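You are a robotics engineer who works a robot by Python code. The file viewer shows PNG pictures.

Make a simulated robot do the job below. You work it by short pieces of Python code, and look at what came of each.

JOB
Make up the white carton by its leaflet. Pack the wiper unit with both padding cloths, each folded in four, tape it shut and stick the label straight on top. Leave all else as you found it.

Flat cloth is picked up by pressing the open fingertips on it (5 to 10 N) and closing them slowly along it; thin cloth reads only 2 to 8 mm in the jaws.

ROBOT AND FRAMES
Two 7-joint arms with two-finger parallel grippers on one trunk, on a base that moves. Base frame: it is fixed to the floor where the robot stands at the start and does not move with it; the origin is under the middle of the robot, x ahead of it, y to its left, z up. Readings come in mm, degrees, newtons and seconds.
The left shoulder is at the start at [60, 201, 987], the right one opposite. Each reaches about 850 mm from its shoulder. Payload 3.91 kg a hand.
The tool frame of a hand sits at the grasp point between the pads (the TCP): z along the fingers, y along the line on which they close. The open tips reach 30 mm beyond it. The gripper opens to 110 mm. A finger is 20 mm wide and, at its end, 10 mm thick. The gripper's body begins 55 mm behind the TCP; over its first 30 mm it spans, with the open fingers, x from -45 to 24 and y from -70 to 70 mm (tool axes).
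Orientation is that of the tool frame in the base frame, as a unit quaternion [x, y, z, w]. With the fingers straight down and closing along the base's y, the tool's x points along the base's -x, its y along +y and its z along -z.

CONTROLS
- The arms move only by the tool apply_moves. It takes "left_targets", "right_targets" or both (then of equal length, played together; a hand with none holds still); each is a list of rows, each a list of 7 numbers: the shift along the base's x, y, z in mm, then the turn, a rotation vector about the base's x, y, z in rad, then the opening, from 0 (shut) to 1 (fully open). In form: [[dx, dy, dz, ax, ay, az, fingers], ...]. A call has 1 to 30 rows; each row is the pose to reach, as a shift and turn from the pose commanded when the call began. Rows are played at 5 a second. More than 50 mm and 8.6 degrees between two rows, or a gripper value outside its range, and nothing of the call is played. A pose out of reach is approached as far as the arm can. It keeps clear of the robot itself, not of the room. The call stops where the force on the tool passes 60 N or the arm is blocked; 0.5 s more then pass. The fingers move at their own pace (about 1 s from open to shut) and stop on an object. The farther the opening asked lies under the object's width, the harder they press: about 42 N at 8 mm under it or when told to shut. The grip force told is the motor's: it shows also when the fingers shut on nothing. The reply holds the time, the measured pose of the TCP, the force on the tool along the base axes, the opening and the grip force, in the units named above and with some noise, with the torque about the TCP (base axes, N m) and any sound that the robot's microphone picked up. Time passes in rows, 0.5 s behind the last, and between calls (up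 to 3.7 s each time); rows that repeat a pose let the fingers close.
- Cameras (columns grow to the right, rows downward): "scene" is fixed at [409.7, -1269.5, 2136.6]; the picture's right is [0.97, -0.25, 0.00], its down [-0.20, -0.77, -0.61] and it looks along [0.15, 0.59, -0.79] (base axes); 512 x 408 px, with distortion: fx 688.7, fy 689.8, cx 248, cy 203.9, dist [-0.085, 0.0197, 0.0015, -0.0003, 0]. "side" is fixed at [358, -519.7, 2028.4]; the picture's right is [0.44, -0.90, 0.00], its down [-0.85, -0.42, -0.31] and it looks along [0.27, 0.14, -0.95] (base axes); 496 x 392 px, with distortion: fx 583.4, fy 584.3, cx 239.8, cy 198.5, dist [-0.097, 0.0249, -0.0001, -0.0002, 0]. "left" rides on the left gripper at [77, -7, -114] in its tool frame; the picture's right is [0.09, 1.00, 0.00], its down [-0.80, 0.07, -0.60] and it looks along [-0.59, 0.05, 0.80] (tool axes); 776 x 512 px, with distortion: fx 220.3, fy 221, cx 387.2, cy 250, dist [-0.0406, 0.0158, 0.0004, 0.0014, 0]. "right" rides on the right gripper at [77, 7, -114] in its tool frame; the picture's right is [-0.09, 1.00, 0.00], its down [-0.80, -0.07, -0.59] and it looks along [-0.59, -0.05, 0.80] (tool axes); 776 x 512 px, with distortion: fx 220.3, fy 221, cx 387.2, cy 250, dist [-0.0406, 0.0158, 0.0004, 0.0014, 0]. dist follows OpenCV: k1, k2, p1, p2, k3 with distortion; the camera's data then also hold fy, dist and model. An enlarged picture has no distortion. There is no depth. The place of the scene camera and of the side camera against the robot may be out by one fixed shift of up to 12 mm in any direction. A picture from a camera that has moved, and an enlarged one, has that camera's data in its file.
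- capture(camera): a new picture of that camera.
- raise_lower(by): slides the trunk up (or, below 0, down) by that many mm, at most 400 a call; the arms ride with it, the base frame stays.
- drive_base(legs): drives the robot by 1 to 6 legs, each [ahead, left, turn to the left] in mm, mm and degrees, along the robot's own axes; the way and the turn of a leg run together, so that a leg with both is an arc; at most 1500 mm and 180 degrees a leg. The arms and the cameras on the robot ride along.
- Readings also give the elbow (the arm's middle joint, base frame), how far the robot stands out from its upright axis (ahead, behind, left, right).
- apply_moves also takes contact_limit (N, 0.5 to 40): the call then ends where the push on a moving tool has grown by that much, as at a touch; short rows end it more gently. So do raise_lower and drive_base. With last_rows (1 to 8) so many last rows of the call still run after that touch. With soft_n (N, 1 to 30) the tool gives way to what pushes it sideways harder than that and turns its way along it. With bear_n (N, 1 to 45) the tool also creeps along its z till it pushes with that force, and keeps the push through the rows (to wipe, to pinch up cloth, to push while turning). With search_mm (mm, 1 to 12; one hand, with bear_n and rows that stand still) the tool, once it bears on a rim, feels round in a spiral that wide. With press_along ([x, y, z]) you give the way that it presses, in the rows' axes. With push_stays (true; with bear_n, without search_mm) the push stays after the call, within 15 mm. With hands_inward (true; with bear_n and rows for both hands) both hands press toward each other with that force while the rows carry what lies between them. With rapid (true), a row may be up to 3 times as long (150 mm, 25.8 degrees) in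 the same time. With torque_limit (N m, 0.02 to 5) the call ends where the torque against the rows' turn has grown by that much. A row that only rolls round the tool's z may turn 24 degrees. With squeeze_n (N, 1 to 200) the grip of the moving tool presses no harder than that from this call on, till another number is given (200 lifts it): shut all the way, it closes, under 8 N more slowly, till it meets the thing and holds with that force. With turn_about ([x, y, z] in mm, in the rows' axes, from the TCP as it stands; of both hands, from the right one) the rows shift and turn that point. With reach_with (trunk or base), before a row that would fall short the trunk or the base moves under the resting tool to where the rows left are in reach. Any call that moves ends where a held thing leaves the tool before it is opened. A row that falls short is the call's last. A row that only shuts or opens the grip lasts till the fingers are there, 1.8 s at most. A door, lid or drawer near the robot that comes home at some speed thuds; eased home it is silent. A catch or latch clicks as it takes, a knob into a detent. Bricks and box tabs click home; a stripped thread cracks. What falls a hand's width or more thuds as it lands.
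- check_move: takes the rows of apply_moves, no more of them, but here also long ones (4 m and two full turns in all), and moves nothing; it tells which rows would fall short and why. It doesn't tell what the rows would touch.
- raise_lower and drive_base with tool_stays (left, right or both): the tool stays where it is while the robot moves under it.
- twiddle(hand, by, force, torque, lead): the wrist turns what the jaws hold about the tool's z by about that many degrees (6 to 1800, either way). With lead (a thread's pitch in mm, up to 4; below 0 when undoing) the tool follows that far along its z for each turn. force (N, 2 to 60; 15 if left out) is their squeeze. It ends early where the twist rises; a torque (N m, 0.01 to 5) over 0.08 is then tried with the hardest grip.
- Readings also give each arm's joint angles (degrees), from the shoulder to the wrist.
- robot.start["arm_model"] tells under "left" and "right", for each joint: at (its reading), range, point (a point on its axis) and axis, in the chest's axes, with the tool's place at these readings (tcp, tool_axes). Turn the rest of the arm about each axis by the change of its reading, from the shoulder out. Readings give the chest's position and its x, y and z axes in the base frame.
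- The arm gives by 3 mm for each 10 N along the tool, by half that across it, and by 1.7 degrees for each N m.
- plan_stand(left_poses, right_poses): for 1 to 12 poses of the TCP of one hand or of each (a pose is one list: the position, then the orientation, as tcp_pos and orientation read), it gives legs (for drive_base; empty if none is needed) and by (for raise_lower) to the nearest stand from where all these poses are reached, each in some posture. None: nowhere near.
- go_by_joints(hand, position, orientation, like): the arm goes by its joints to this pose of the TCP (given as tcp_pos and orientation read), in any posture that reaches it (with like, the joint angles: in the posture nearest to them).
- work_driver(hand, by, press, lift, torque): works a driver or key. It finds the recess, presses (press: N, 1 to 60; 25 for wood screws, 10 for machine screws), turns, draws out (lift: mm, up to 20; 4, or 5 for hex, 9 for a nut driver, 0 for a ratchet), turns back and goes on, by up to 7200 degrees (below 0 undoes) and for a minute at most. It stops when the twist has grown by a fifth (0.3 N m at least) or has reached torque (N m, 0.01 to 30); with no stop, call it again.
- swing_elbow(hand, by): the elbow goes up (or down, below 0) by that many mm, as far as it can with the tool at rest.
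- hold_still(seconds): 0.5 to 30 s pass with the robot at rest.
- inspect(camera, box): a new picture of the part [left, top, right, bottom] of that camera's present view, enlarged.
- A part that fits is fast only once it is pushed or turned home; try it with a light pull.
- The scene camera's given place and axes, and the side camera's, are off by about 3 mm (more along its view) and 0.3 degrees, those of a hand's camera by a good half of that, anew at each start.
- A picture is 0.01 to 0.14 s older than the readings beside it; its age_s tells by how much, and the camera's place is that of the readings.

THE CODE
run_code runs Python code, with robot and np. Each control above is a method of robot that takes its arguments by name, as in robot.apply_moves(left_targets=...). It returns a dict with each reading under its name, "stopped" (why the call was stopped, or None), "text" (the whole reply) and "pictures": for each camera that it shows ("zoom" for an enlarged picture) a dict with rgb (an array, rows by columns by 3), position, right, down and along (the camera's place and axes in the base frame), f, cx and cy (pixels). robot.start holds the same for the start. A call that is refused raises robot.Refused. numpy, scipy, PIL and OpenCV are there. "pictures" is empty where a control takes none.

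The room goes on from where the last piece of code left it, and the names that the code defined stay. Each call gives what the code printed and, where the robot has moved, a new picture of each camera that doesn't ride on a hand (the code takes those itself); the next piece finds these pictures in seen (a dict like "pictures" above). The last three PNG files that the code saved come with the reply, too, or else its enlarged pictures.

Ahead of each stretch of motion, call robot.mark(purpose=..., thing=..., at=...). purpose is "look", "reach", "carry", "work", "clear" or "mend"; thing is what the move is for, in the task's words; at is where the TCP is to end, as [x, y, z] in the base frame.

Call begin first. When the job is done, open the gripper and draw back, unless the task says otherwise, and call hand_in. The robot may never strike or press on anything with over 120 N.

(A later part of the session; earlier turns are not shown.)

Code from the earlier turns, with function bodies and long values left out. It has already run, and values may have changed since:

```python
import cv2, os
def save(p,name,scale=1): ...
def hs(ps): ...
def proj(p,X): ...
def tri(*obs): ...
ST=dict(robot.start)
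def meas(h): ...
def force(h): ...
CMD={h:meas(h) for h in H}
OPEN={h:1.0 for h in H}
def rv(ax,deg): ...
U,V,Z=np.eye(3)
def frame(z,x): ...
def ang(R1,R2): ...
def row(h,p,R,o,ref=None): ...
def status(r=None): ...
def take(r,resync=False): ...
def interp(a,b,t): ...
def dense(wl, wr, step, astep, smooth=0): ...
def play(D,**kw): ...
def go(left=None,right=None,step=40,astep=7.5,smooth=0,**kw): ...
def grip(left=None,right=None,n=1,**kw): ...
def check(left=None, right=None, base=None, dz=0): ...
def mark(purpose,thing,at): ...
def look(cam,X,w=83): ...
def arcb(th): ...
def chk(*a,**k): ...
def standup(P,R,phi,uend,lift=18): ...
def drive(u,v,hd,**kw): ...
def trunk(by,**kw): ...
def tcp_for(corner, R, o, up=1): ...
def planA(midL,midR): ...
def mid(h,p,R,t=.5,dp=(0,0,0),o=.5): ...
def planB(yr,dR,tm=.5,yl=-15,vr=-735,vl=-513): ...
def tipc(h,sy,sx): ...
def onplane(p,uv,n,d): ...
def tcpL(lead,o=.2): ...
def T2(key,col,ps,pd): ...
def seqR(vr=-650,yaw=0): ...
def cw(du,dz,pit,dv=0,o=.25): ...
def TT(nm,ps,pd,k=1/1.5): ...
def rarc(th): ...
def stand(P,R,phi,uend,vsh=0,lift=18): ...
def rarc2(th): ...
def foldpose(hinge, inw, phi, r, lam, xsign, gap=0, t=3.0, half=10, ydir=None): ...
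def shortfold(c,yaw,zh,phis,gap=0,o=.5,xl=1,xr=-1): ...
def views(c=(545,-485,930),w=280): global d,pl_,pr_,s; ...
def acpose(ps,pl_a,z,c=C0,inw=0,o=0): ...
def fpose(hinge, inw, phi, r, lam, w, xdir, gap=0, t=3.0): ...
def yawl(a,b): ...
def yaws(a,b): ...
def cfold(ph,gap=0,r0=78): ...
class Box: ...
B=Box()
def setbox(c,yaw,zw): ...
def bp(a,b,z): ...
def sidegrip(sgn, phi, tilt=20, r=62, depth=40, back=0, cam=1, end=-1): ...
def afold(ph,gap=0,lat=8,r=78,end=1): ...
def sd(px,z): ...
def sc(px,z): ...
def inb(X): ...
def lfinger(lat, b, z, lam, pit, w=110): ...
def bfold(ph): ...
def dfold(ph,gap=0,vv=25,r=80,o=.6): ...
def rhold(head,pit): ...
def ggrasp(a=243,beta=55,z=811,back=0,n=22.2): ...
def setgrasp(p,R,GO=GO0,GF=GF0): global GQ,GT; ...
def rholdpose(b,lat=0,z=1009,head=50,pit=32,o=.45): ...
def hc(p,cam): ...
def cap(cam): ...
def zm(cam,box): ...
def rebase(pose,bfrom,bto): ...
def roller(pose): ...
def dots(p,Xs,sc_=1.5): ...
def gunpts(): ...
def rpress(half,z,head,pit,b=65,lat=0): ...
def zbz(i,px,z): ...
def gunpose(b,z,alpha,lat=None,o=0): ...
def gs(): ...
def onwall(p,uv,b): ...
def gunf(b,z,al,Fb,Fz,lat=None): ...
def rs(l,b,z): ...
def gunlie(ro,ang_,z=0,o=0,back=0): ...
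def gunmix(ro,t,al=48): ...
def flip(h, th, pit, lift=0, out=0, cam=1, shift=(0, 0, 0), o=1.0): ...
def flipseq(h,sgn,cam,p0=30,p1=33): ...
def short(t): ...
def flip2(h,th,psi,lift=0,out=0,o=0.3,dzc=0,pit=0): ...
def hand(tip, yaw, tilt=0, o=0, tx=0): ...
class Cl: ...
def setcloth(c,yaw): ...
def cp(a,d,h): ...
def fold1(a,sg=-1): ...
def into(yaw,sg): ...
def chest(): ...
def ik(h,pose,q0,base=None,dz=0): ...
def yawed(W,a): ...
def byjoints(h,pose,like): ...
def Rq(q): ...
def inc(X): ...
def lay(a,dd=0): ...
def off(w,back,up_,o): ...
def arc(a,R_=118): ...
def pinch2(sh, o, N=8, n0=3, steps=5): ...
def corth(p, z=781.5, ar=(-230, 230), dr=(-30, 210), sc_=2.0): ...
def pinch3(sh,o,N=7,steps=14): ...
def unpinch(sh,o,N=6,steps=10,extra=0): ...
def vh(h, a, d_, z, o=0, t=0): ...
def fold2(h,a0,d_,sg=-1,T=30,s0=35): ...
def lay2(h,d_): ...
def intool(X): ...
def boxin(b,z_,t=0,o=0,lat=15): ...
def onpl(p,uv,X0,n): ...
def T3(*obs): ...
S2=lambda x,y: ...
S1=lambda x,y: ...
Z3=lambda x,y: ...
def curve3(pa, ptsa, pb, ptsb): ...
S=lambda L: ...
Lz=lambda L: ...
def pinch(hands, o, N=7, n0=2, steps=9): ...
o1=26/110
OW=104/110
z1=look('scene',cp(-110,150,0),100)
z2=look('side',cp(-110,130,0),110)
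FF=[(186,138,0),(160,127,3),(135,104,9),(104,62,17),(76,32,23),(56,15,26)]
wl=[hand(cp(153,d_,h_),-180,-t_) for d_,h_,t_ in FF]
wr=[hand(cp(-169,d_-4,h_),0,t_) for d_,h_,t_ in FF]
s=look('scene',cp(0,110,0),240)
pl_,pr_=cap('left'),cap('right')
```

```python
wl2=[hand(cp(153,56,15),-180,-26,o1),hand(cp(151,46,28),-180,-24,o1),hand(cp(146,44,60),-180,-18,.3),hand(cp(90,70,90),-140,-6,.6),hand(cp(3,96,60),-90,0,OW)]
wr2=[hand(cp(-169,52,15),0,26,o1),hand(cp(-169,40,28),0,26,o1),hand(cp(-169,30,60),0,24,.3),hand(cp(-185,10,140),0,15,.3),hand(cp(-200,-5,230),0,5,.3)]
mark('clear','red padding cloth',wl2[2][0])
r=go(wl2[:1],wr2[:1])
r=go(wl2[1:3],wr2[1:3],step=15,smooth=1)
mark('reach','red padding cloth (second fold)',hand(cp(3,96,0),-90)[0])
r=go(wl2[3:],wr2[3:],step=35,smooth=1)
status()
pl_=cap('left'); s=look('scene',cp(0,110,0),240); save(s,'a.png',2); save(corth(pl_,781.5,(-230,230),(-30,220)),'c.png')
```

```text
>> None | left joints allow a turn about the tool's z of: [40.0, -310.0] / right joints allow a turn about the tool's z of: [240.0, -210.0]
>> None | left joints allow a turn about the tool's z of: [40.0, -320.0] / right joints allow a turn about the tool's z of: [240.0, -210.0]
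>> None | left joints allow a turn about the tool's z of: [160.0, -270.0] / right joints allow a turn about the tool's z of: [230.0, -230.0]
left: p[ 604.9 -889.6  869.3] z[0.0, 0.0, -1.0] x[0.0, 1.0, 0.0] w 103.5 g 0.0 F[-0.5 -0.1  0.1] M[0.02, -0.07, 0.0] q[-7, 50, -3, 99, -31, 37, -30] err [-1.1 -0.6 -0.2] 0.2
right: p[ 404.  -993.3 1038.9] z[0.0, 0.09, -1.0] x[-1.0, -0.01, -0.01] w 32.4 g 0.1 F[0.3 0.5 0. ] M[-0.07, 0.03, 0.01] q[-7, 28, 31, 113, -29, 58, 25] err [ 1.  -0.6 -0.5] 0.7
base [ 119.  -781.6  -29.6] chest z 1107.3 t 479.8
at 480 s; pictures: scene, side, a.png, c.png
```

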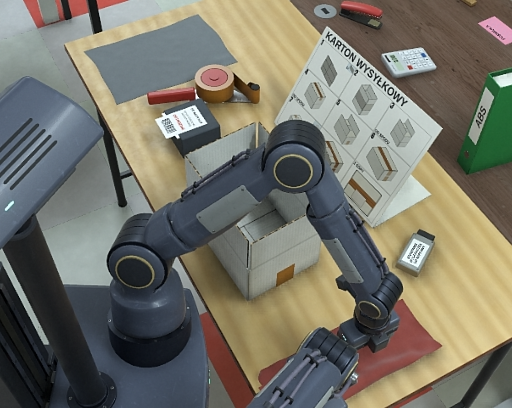

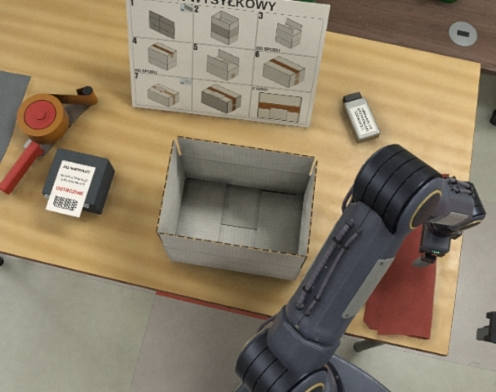

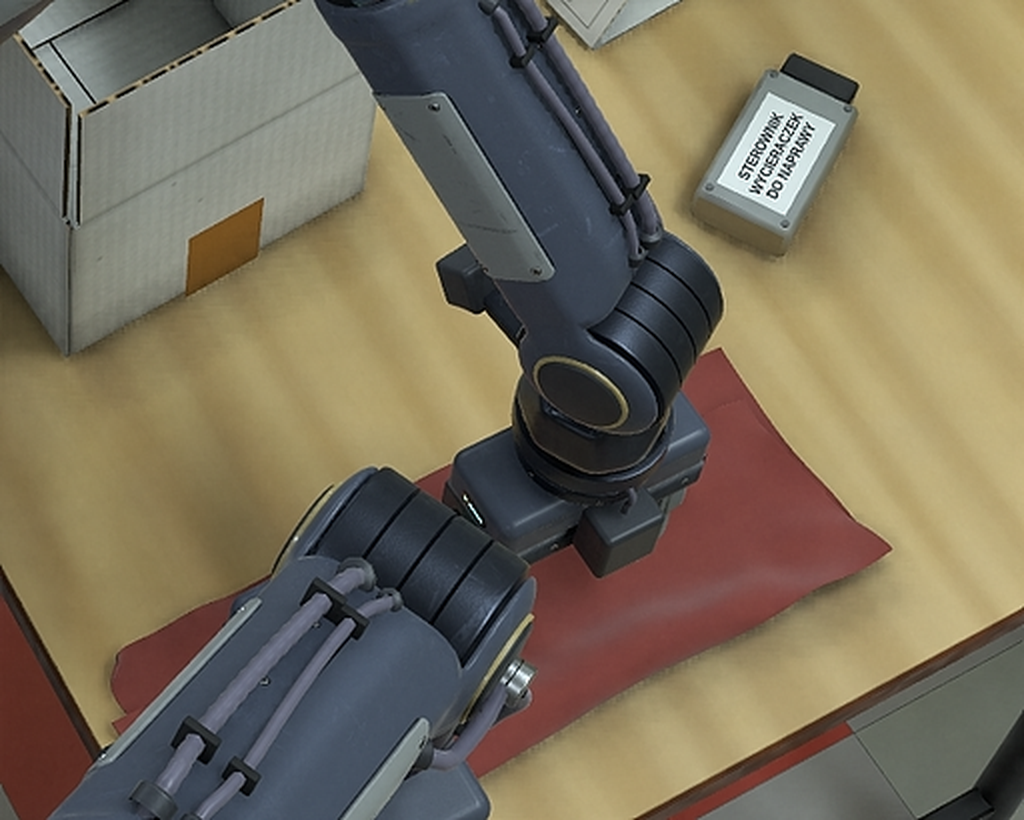

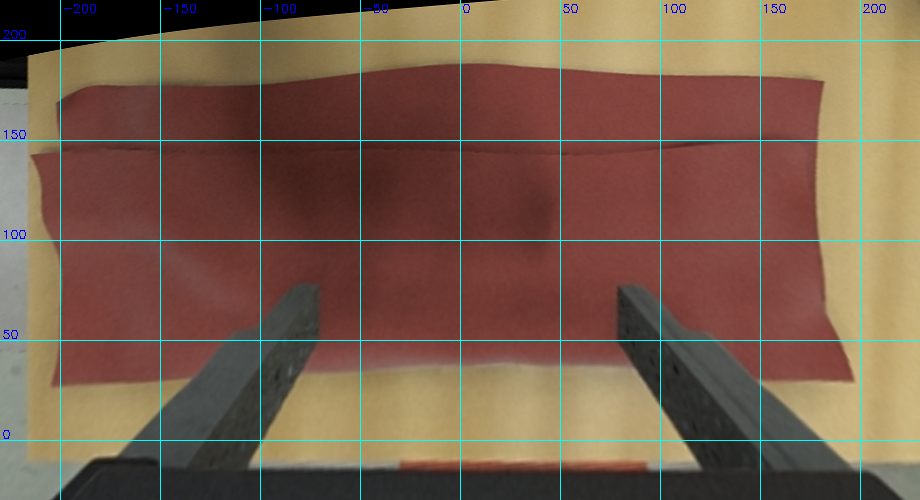

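```python
r=go([hand(cp(3.5,100,20),-90,0,OW),hand(cp(3.5,100,2.0),-90,0,OW)],step=20)
def pinch(hands,o,N=7,n0=2,steps=9):
    args={h+'_targets':[[0,0,0,0,0,0,o]]*n0+[[0,0,0,0,0,0,float(x)] for x in np.linspace(o,0,steps+1)[1:]]+[[0,0,0,0,0,0,0]]*2 for h in hands}
    r=take(robot.apply_moves(**args,bear_n=N,squeeze_n=200),True)
    for h in hands: OPEN[h]=0
    return r
r=pinch(['left'],OW,9,n0=2,steps=14)
CMD['left']=(meas('left')[0]-0.42*force('left')[2]*Z,hand((0,0,0),-90)[1])
status()
pl_=cap('left'); s=look('scene',cp(0,110,0),240); save(s,'a.png',2); save(pl_,'b.png'); save(corth(pl_,781.5,(-230,230),(-30,220)),'c.png')
```

```text
>> None | left joints allow a turn about the tool's z of: [170.0, -250.0]
>> None | left joints allow a turn about the tool's z of: [170.0, -240.0]
left: p[ 605.3 -885.8  812. ] z[0.01, 0.0, -1.0] x[-0.0, 1.0, 0.0] w 3.5 g 42.1 F[0.5 0.7 8.3] M[0.02, -0.03, 0.0] q[-6, 58, -6, 98, -33, 30, -28] err [0.  0.  3.5] 0.5
right: p[ 403.7 -993.3 1038.9] z[0.0, 0.09, -1.0] x[-1.0, -0.01, -0.01] w 32.4 g 0.0 F[0.5 0.5 0.1] M[-0.06, 0.05, 0.02] q[-7, 28, 30, 113, -29, 58, 25] err [0. 0. 0.] 0.0
base [ 119.  -781.6  -29.6] chest z 1107.3 t 487.7
at 488 s; pictures: scene, side, a.png, b.png, c.png
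```

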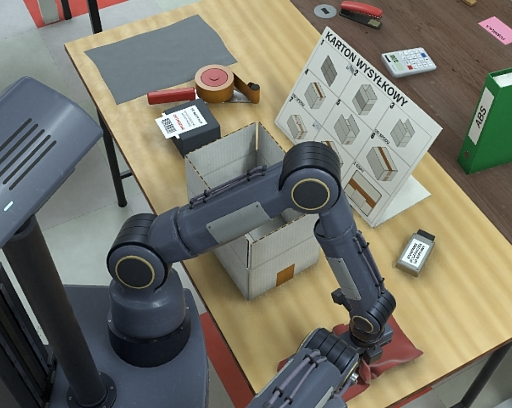

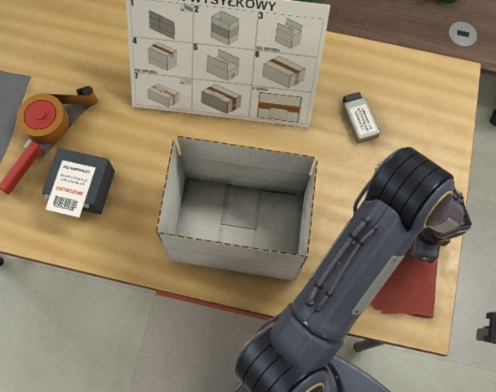

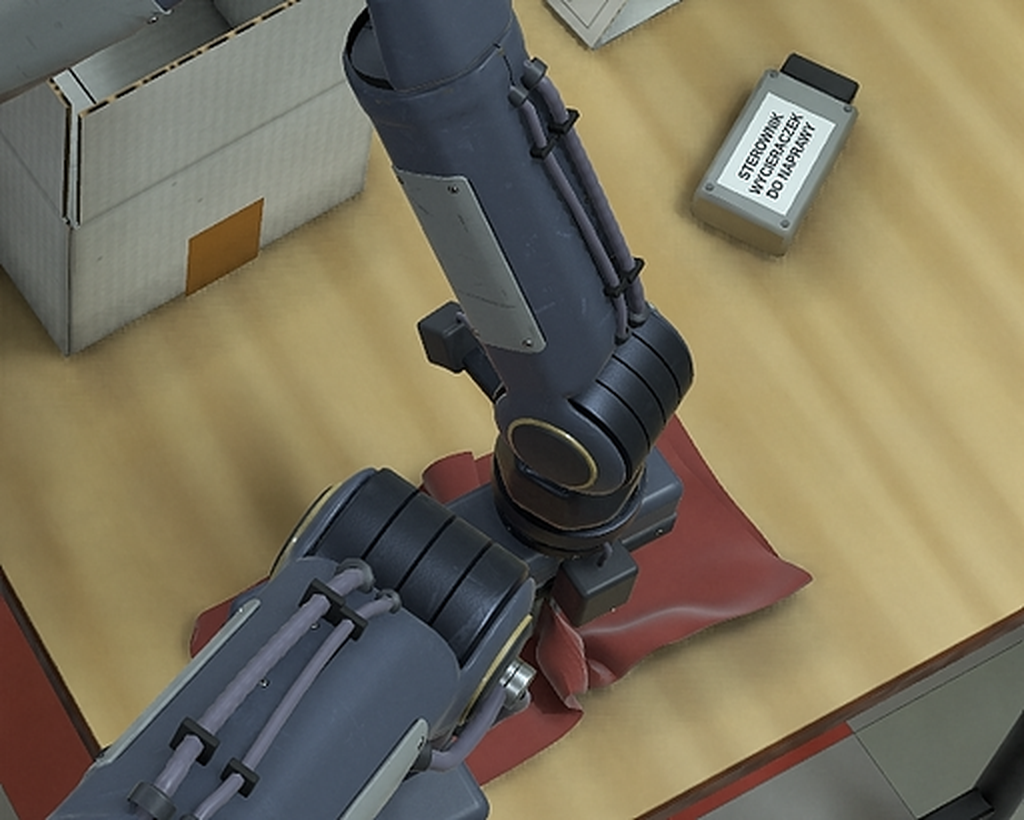

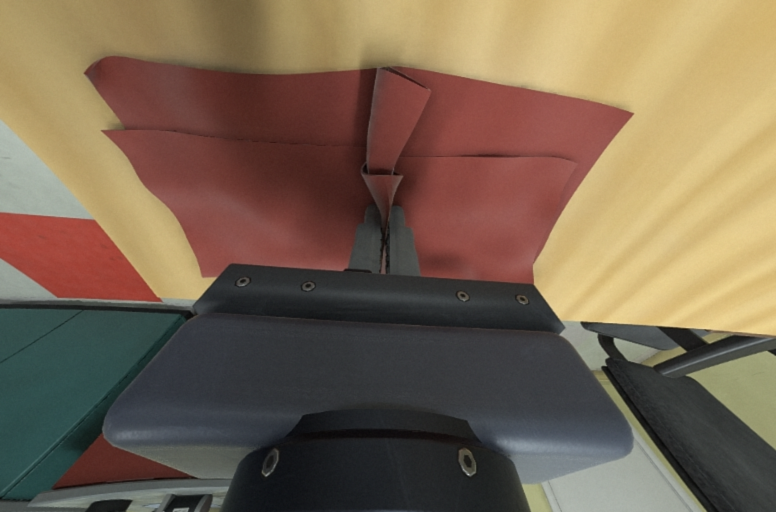

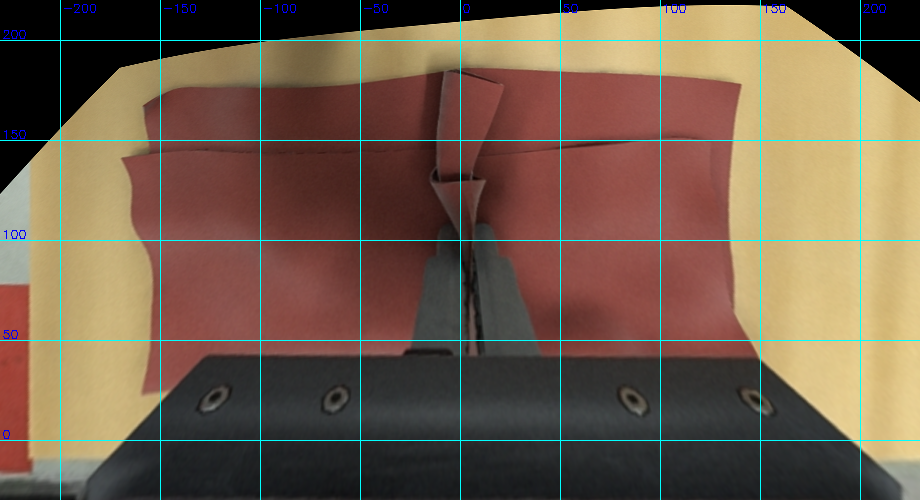

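```python
mark('carry','red padding cloth',boxin(-25,798,14)[0])
r=go([hand(cp(3,101,35),-90)],step=18); w1=ST['left_width']; print(w1)
if w1>3.1:
    r=go([hand(cp(0,120,200),-90)],step=28,smooth=1)
status()
pl_=cap('left'); z1=look('scene',cp(0,120,110),150); z2=look('side',cp(0,120,110),150); save(hs([z1,z2]),'a.png',1.5)
z3=zm('left',[290,60,480,250]); z4=zm('right',[390,190,530,290]); save(hs([z3,z4]),'b.png')
```

```text
>> None | left joints allow a turn about the tool's z of: [170.0, -260.0]
3.5
>> None | left joints allow a turn about the tool's z of: [150.0, -270.0]
left: p[ 602.9 -865.  1010.1] z[0.0, 0.01, -1.0] x[-0.0, 1.0, 0.01] w 3.5 g 41.9 F[-0.3 -0.   0. ] M[0.02, -0.03, -0.02] q[-9, 30, 1, 100, -25, 56, -35] err [-0.1 -0.   0.6] 0.4
right: p[ 403.9 -993.2 1038.9] z[0.0, 0.09, -1.0] x[-1.0, -0.01, -0.01] w 32.4 g 0.1 F[0.4 0.6 0. ] M[-0.09, 0.03, 0.01] q[-7, 28, 30, 113, -29, 58, 25] err [0.2 0.1 0. ] 0.0
base [ 119.  -781.6  -29.6] chest z 1107.3 t 490.6
at 492 s; pictures: scene, side, a.png, b.png
```

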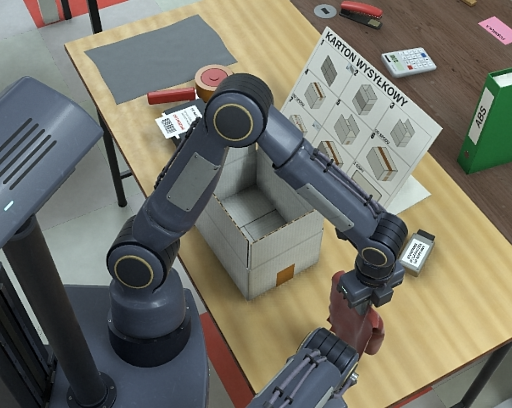

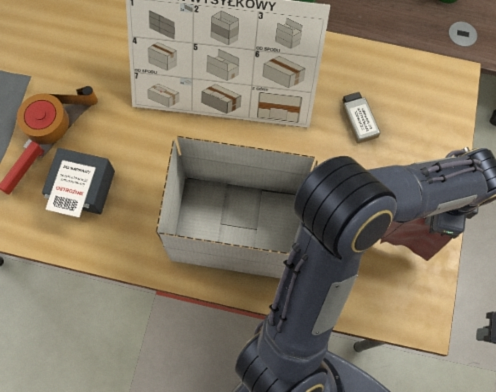

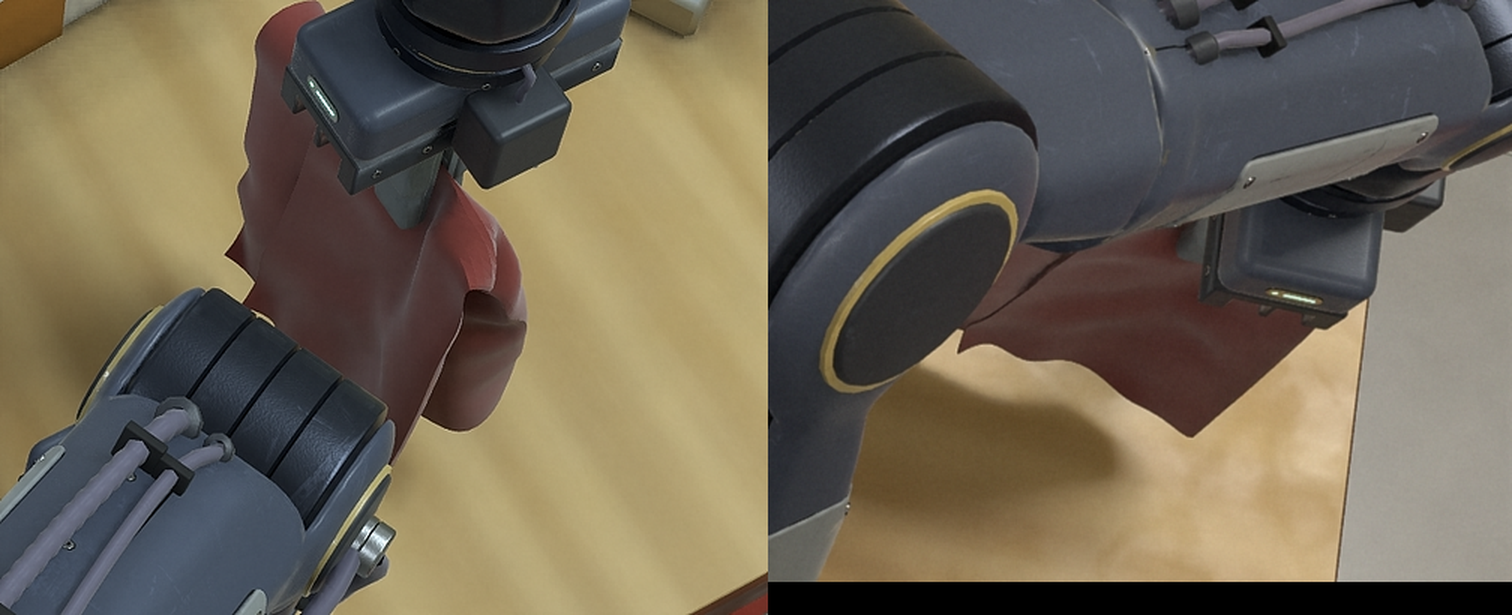

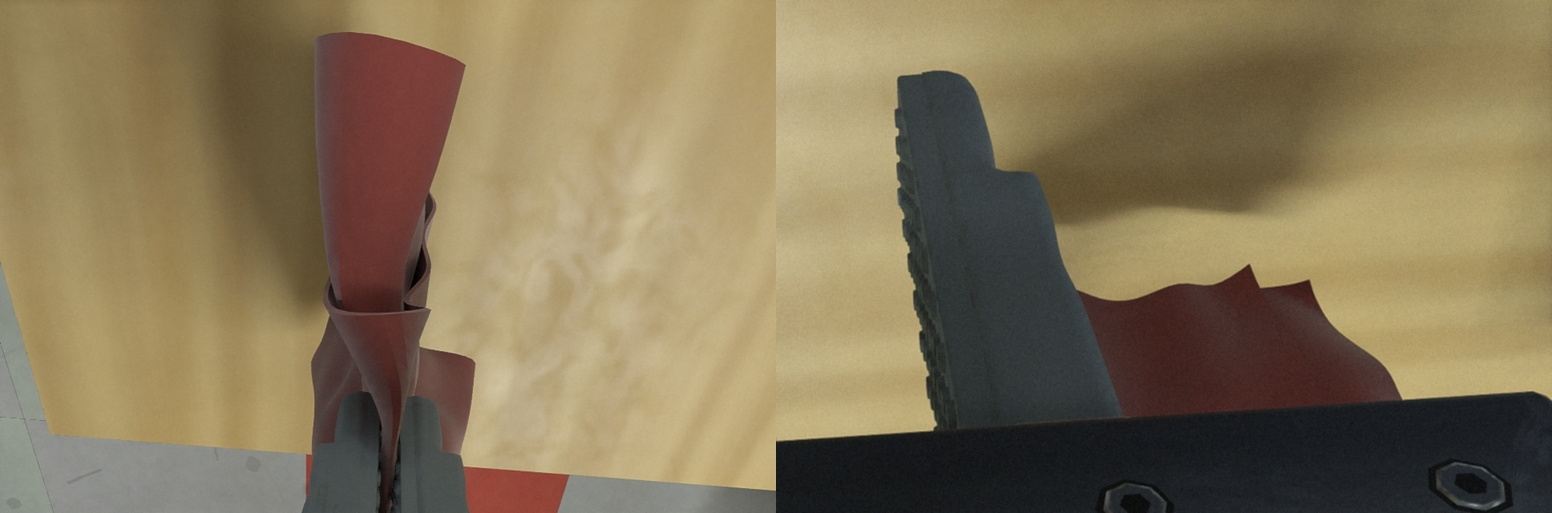

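```python
print(T3((z2,S2(958,352)),(z4,(473,265))),T3((z2,S2(962,328)),(z4,(533,281))), inc(onpl(z2,S2(1192,436),cp(-35,0,0),U)))
LAT=18
WA=[hand((598,-810,1130),-75),hand((588,-690,1195),-35),boxin(20,1195,0,0,LAT),boxin(70,1150,0,0,LAT)]
WI=[boxin(b_,z_,t_,0,LAT) for b_,z_,t_ in ((92,1050,0),(101,985,0),(100,958,0),(80,945,1),(55,922,3),(20,875,6),(-15,830,9),(-40,799,10))]
print(chk(WA+WI))
r=go(WA,step=35,smooth=2)
status()
pl_=cap('left'); 
def bcheck(p,z_=1008):
    im=p['rgb'].copy()
    for zz,col in ((z_,(0,255,0)),(912,(255,255,0))):
        q=proj(p,np.array([bp(a,b,zz) for a,b in [(-93,b) for b in np.linspace(-134,134,20)]+[(a,134) for a in np.linspace(-93,93,14)]+[(93,b) for b in np.linspace(134,-134,20)]+[(a,-134) for a in np.linspace(93,-93,14)]]))
        for x,y in q: cv2.circle(im,(int(round(x)),int(round(y))),1,col,-1)
    return im
save(bcheck(pl_),'b.png',1.8)
s=look('scene',bp(0,0,1000),240); save(bcheck(s),'a.png',2)
```

```text
([-24.5, 175.0, 42.0], [0.9, 0.9]) ([-26.4, 183.0, 66.7], [7.1, 7.1]) [-35.   66.1  30.6]
every row is in reach
>> None | left joints allow a turn about the tool's z of: [190.0, -190.0]
left: p[ 574.  -434.7 1180.5] z[-0.0, 0.0, -1.0] x[-1.0, -0.06, 0.0] w 3.5 g 42.2 F[ 0.1 -0.2 -0.1] M[0.05, 0.01, -0.07] q[14, -8, -32, 89, -18, 83, -14] err [-0.   1.4  0.5] 0.4
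right: p[ 404.3 -992.6 1038.9] z[0.0, 0.09, -1.0] x[-1.0, -0.01, -0.01] w 32.4 g 0.2 F[ 0.3  0.5 -0.1] M[-0.07, 0.03, 0.01] q[-6, 28, 30, 112, -29, 58, 25] err [0.6 0.7 0. ] 0.0
base [ 119.  -781.6  -29.6] chest z 1107.3 t 496.2
at 499 s; pictures: scene, side, b.png, a.png
```

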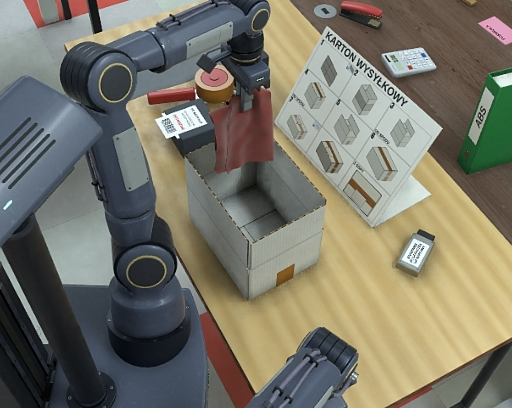

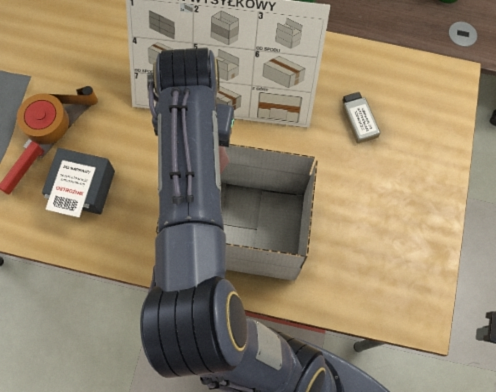

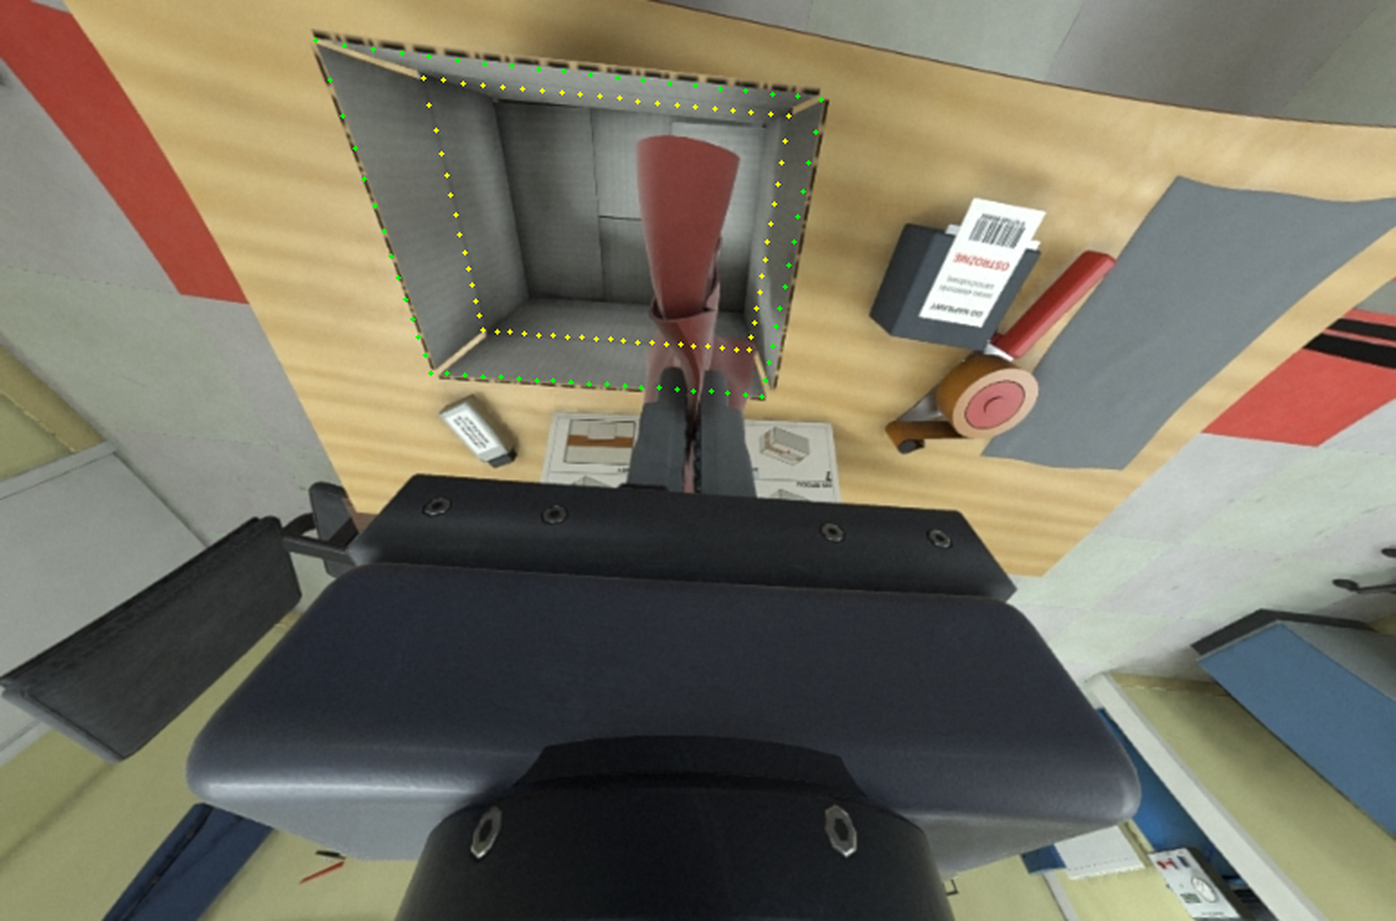

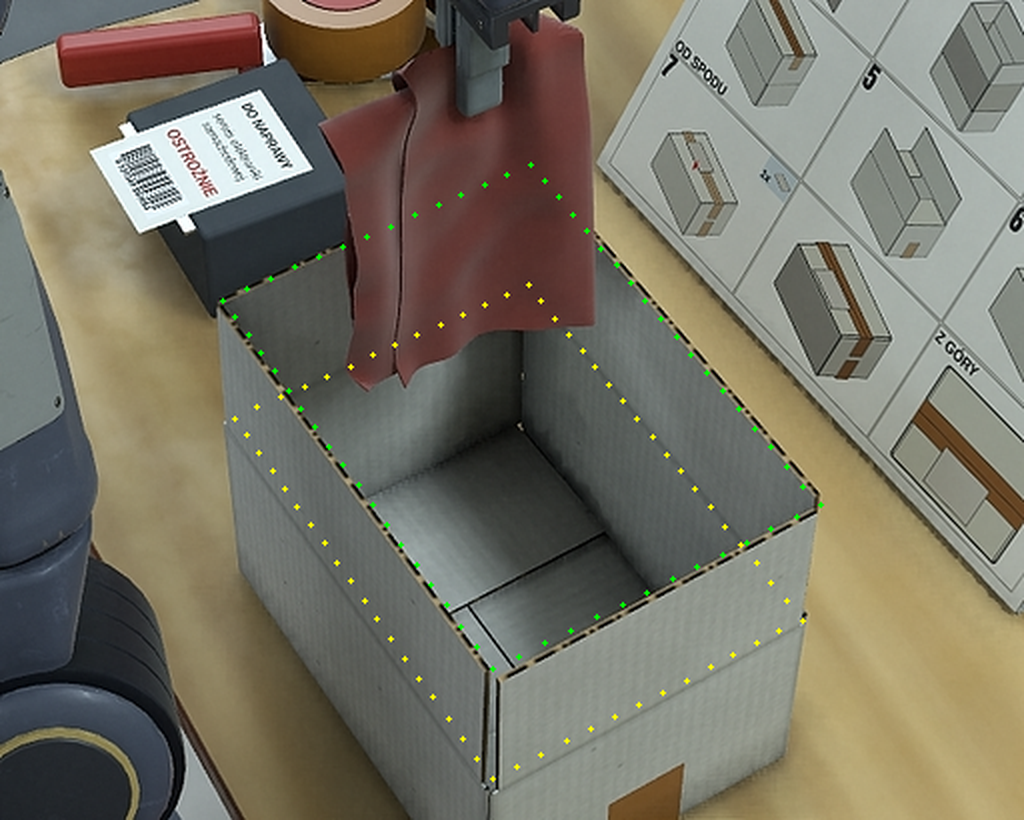

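```python
for q in ((594,325),(403,386),(365,388),(480,332)): print([inb(onpl(s,(q[0]/2,q[1]/2),bp(0,b_,0),B.ev)).round(0).tolist() for b_ in (45,60)])
WI=[boxin(b_,z_,t_,0,LAT) for b_,z_,t_ in ((92,1060,0),(102,995,0),(102,966,0),(82,952,1),(56,926,3),(20,877,6),(-15,831,9),(-41,800,10))]
r=go(WI,step=22,astep=5,smooth=1)
status()
pl_=cap('left'); save(pl_,'b.png',1.6)
s=look('scene',bp(0,0,900),200); d=look('side',bp(0,0,900),230); save(hs([s,d]),'a.png',1.5)
```

```text
[[78.0, 45.0, 974.0], [89.0, 60.0, 953.0]]
[[-37.0, 45.0, 995.0], [-29.0, 60.0, 975.0]]
[[-59.0, 45.0, 1007.0], [-51.0, 60.0, 987.0]]
[[9.0, 45.0, 1010.0], [18.0, 60.0, 989.0]]
>> None | left joints allow a turn about the tool's z of: [230.0, -240.0]
left: p[ 580.6 -552.   831.6] z[-0.01, 0.17, -0.98] x[-1.0, -0.06, 0.0] w 3.5 g 41.3 F[-0.2  0.6  5.7] M[-0.09, 0.02, -0.05] q[8, 42, -40, 119, -2, 13, -2] err [-0.5  0.1  2.1] 0.2
right: p[ 403.7 -993.  1038.9] z[0.0, 0.09, -1.0] x[-1.0, -0.01, -0.01] w 32.4 g 0.1 F[0.5 0.3 0.3] M[-0.04, 0.05, 0.02] q[-7, 28, 30, 113, -29, 58, 25] err [-0.   0.3  0. ] 0.0
base [ 119.  -781.6  -29.6] chest z 1107.5 t 503.5
at 504 s; pictures: scene, side, b.png, a.png
```

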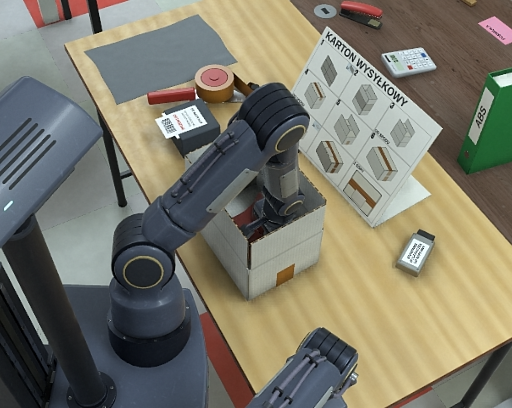

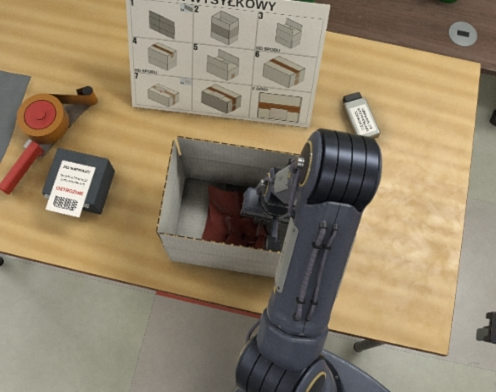

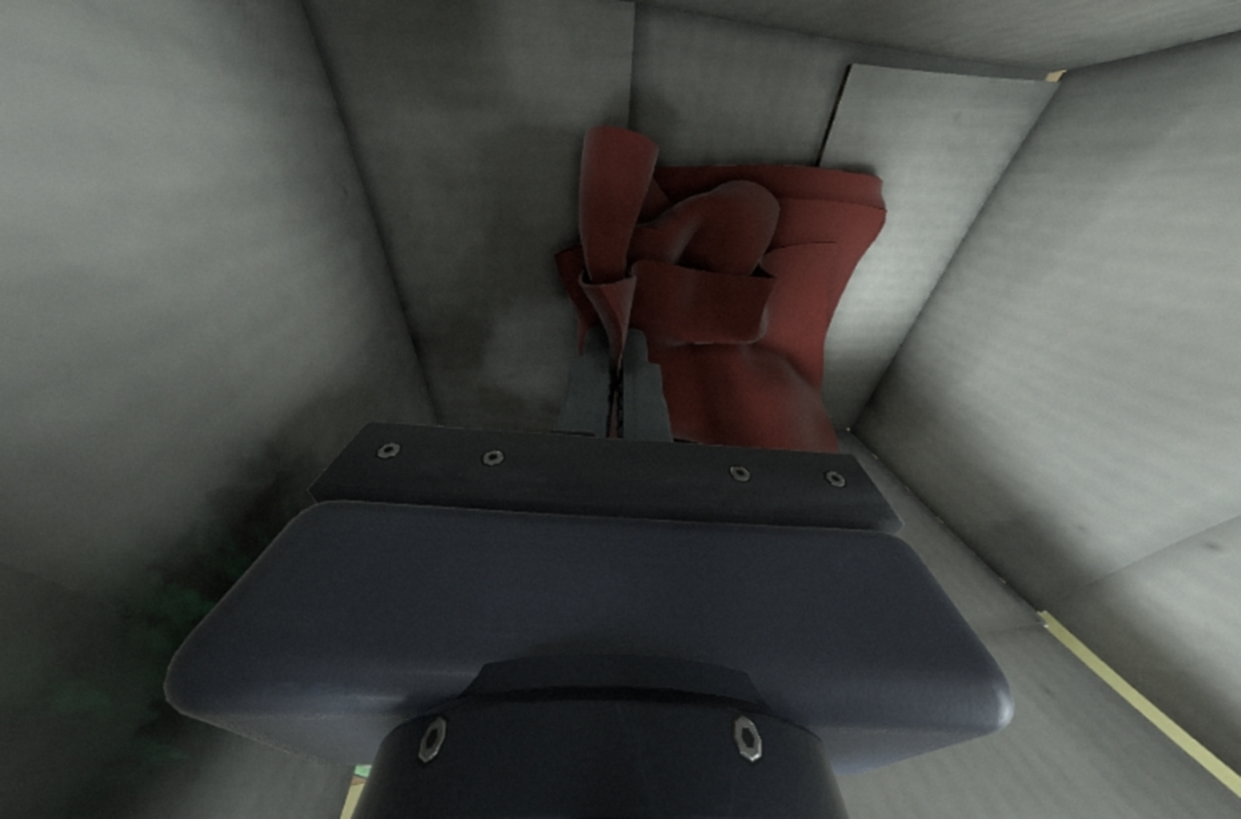

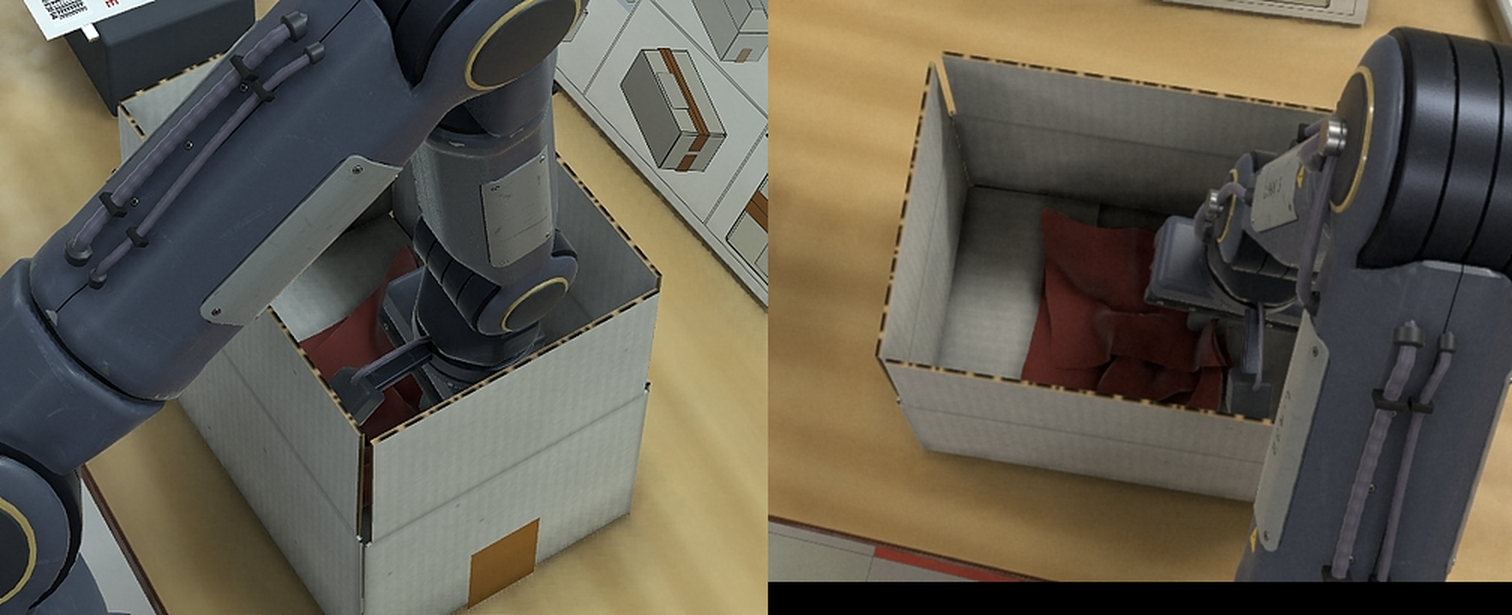

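```python
WU=[boxin(b_,z_,t_,0,LAT) for b_,z_,t_ in ((-30,825,10),(10,900,14),(55,975,22),(100,1005,30),(122,992,33))]
WI=[boxin(b_,z_,t_,0,LAT) for b_,z_,t_ in ((122,962,33),(112,948,32),(85,938,29),(55,912,24),(10,865,16),(-35,828,8),(-70,806,0))]
print(chk(WU+WI))
mark('mend','red padding cloth (lay flat in the carton)',WI[-1][0])
r=go(WU,step=25,astep=5,smooth=1)
status()
pl_=cap('left'); save(pl_,'b.png',1.6)
s=look('scene',bp(0,60,900),160); d=look('side',bp(0,60,900),190); save(hs([s,d]),'a.png',1.5)
```

```text
every row is in reach
>> None | left joints allow a turn about the tool's z of: [190.0, -250.0]
left: p[ 572.5 -399.9 1017.5] z[-0.04, 0.54, -0.84] x[-1.0, -0.07, 0.01] w 3.2 g 42.1 F[-0.4 -0.4 -0.1] M[-0.05, -0.03, -0.03] q[-20, 26, -82, 115, -28, 34, 2] err [0.7 0.5 0.3] 0.5
right: p[ 403.6 -992.8 1039.2] z[0.0, 0.09, -1.0] x[-1.0, -0.01, -0.01] w 32.4 g 0.0 F[0.3 0.3 0.4] M[-0.04, 0.02, 0.01] q[-6, 28, 30, 113, -29, 58, 25] err [-0.1  0.5  0.3] 0.0
base [ 119.  -781.6  -29.6] chest z 1107.7 t 506.7
at 508 s; pictures: scene, side, b.png, a.png
```

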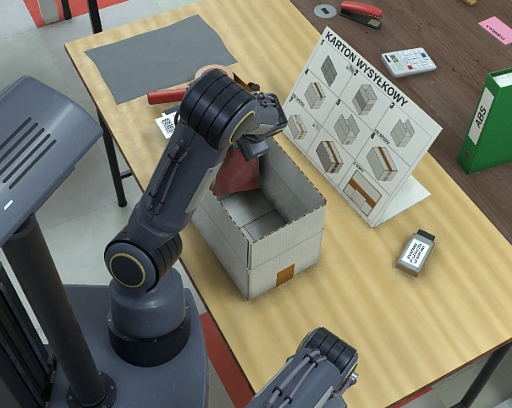

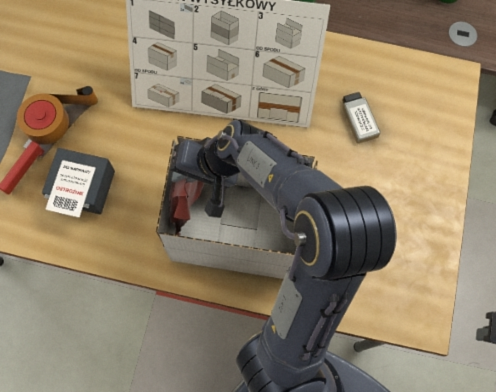

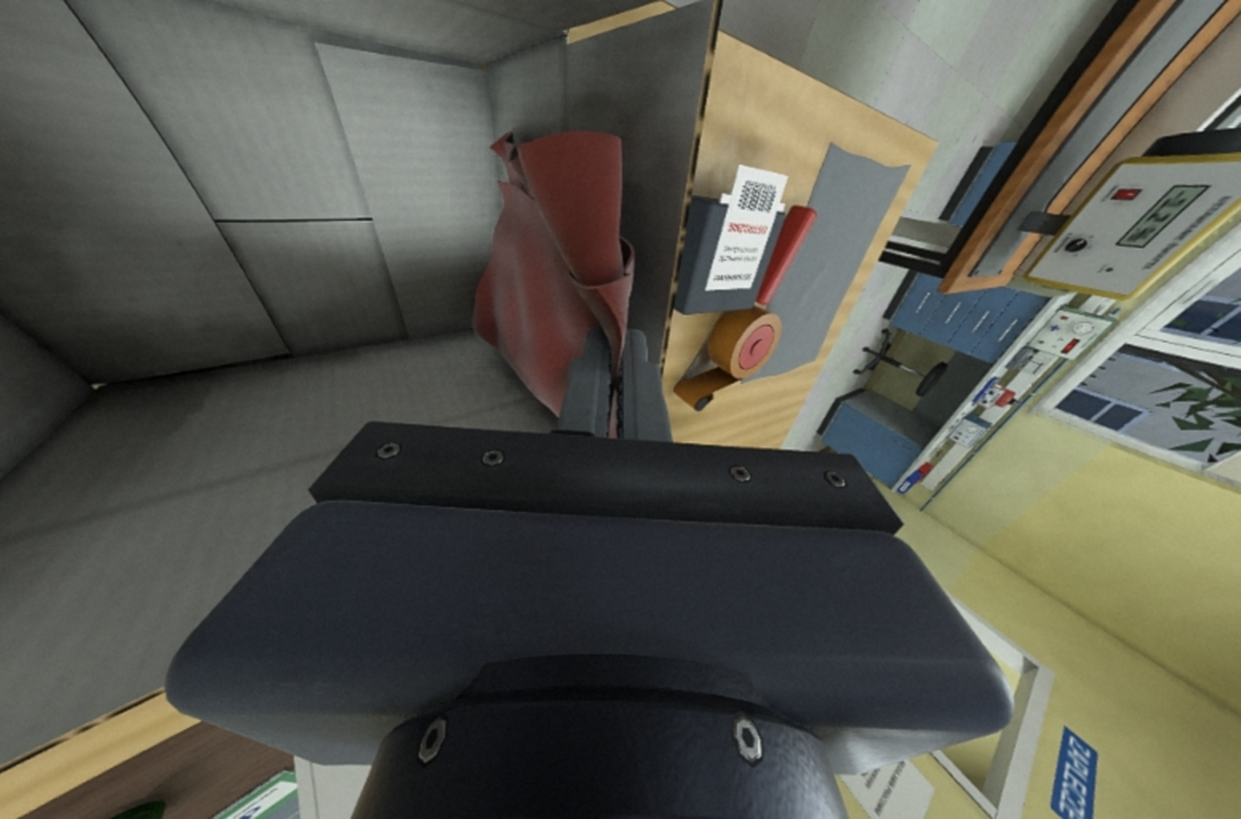

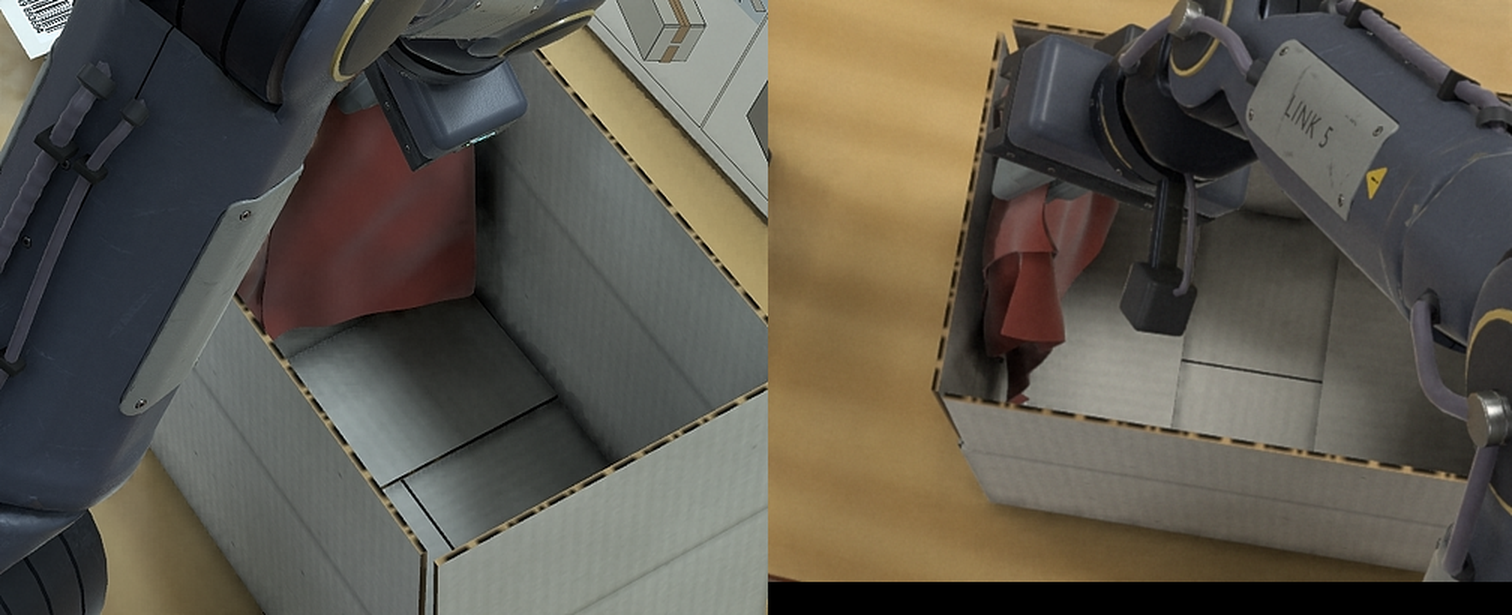

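```python
def TB(*obs):
    X,e=tri(*obs); return inb(X).round(1).tolist(),e
print(TB((s,(474/1.5,293/1.5)),(pl_,(477/1.6,325/1.6))))
print(TB((s,(272/1.5,341/1.5)),(pl_,(499/1.6,181/1.6))))
print(TB((d,S2(1028,400)),(pl_,(490/1.6,146/1.6))))
print(TB((s,(474/1.5,293/1.5)),(pl_,(490/1.6,343/1.6))))
```

```text
([74.2, 96.5, 824.9], [0.2, 0.2])
([-29.1, 125.8, 821.9], [1.6, 1.6])
([-52.0, 116.0, 840.8], [1.4, 1.4])
([85.5, 103.8, 820.2], [8.4, 8.4])
at 508 s; pictures: none, as the robot has not moved
```

```python
WI=[boxin(b_,z_,t_,0,LAT) for b_,z_,t_ in ((122,966,33),(113,957,32),(82,950,28),(50,929,23),(6,884,15),(-37,840,7),(-69,812,0))]
r=go(WI,step=18,astep=4,smooth=1)
status()
pl_=cap('left'); save(pl_,'b.png',1.6)
s=look('scene',bp(0,0,900),200); d=look('side',bp(0,0,900),200); save(hs([s,d]),'a.png',1.5)
```

```text
>> None | left joints allow a turn about the tool's z of: [220.0, -240.0]
left: p[ 582.7 -574.7  842.1] z[-0.01, 0.01, -1.0] x[-1.0, -0.06, 0.01] w 3.2 g 41.8 F[-0.5  0.   0. ] M[0.09, -0.05, -0.01] q[18, 35, -28, 119, 0, 16, -8] err [0.2 0.  0.1] 0.5
right: p[ 403.7 -992.7 1039.2] z[0.0, 0.09, -1.0] x[-1.0, -0.01, -0.01] w 32.4 g 0.0 F[0.4 0.3 0.2] M[-0.04, 0.04, 0.02] q[-6, 28, 30, 113, -29, 58, 25] err [-0.1  0.6  0.3] 0.0
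base [ 119.  -781.6  -29.6] chest z 1107.7 t 511.1
at 511 s; pictures: scene, side, b.png, a.png
```

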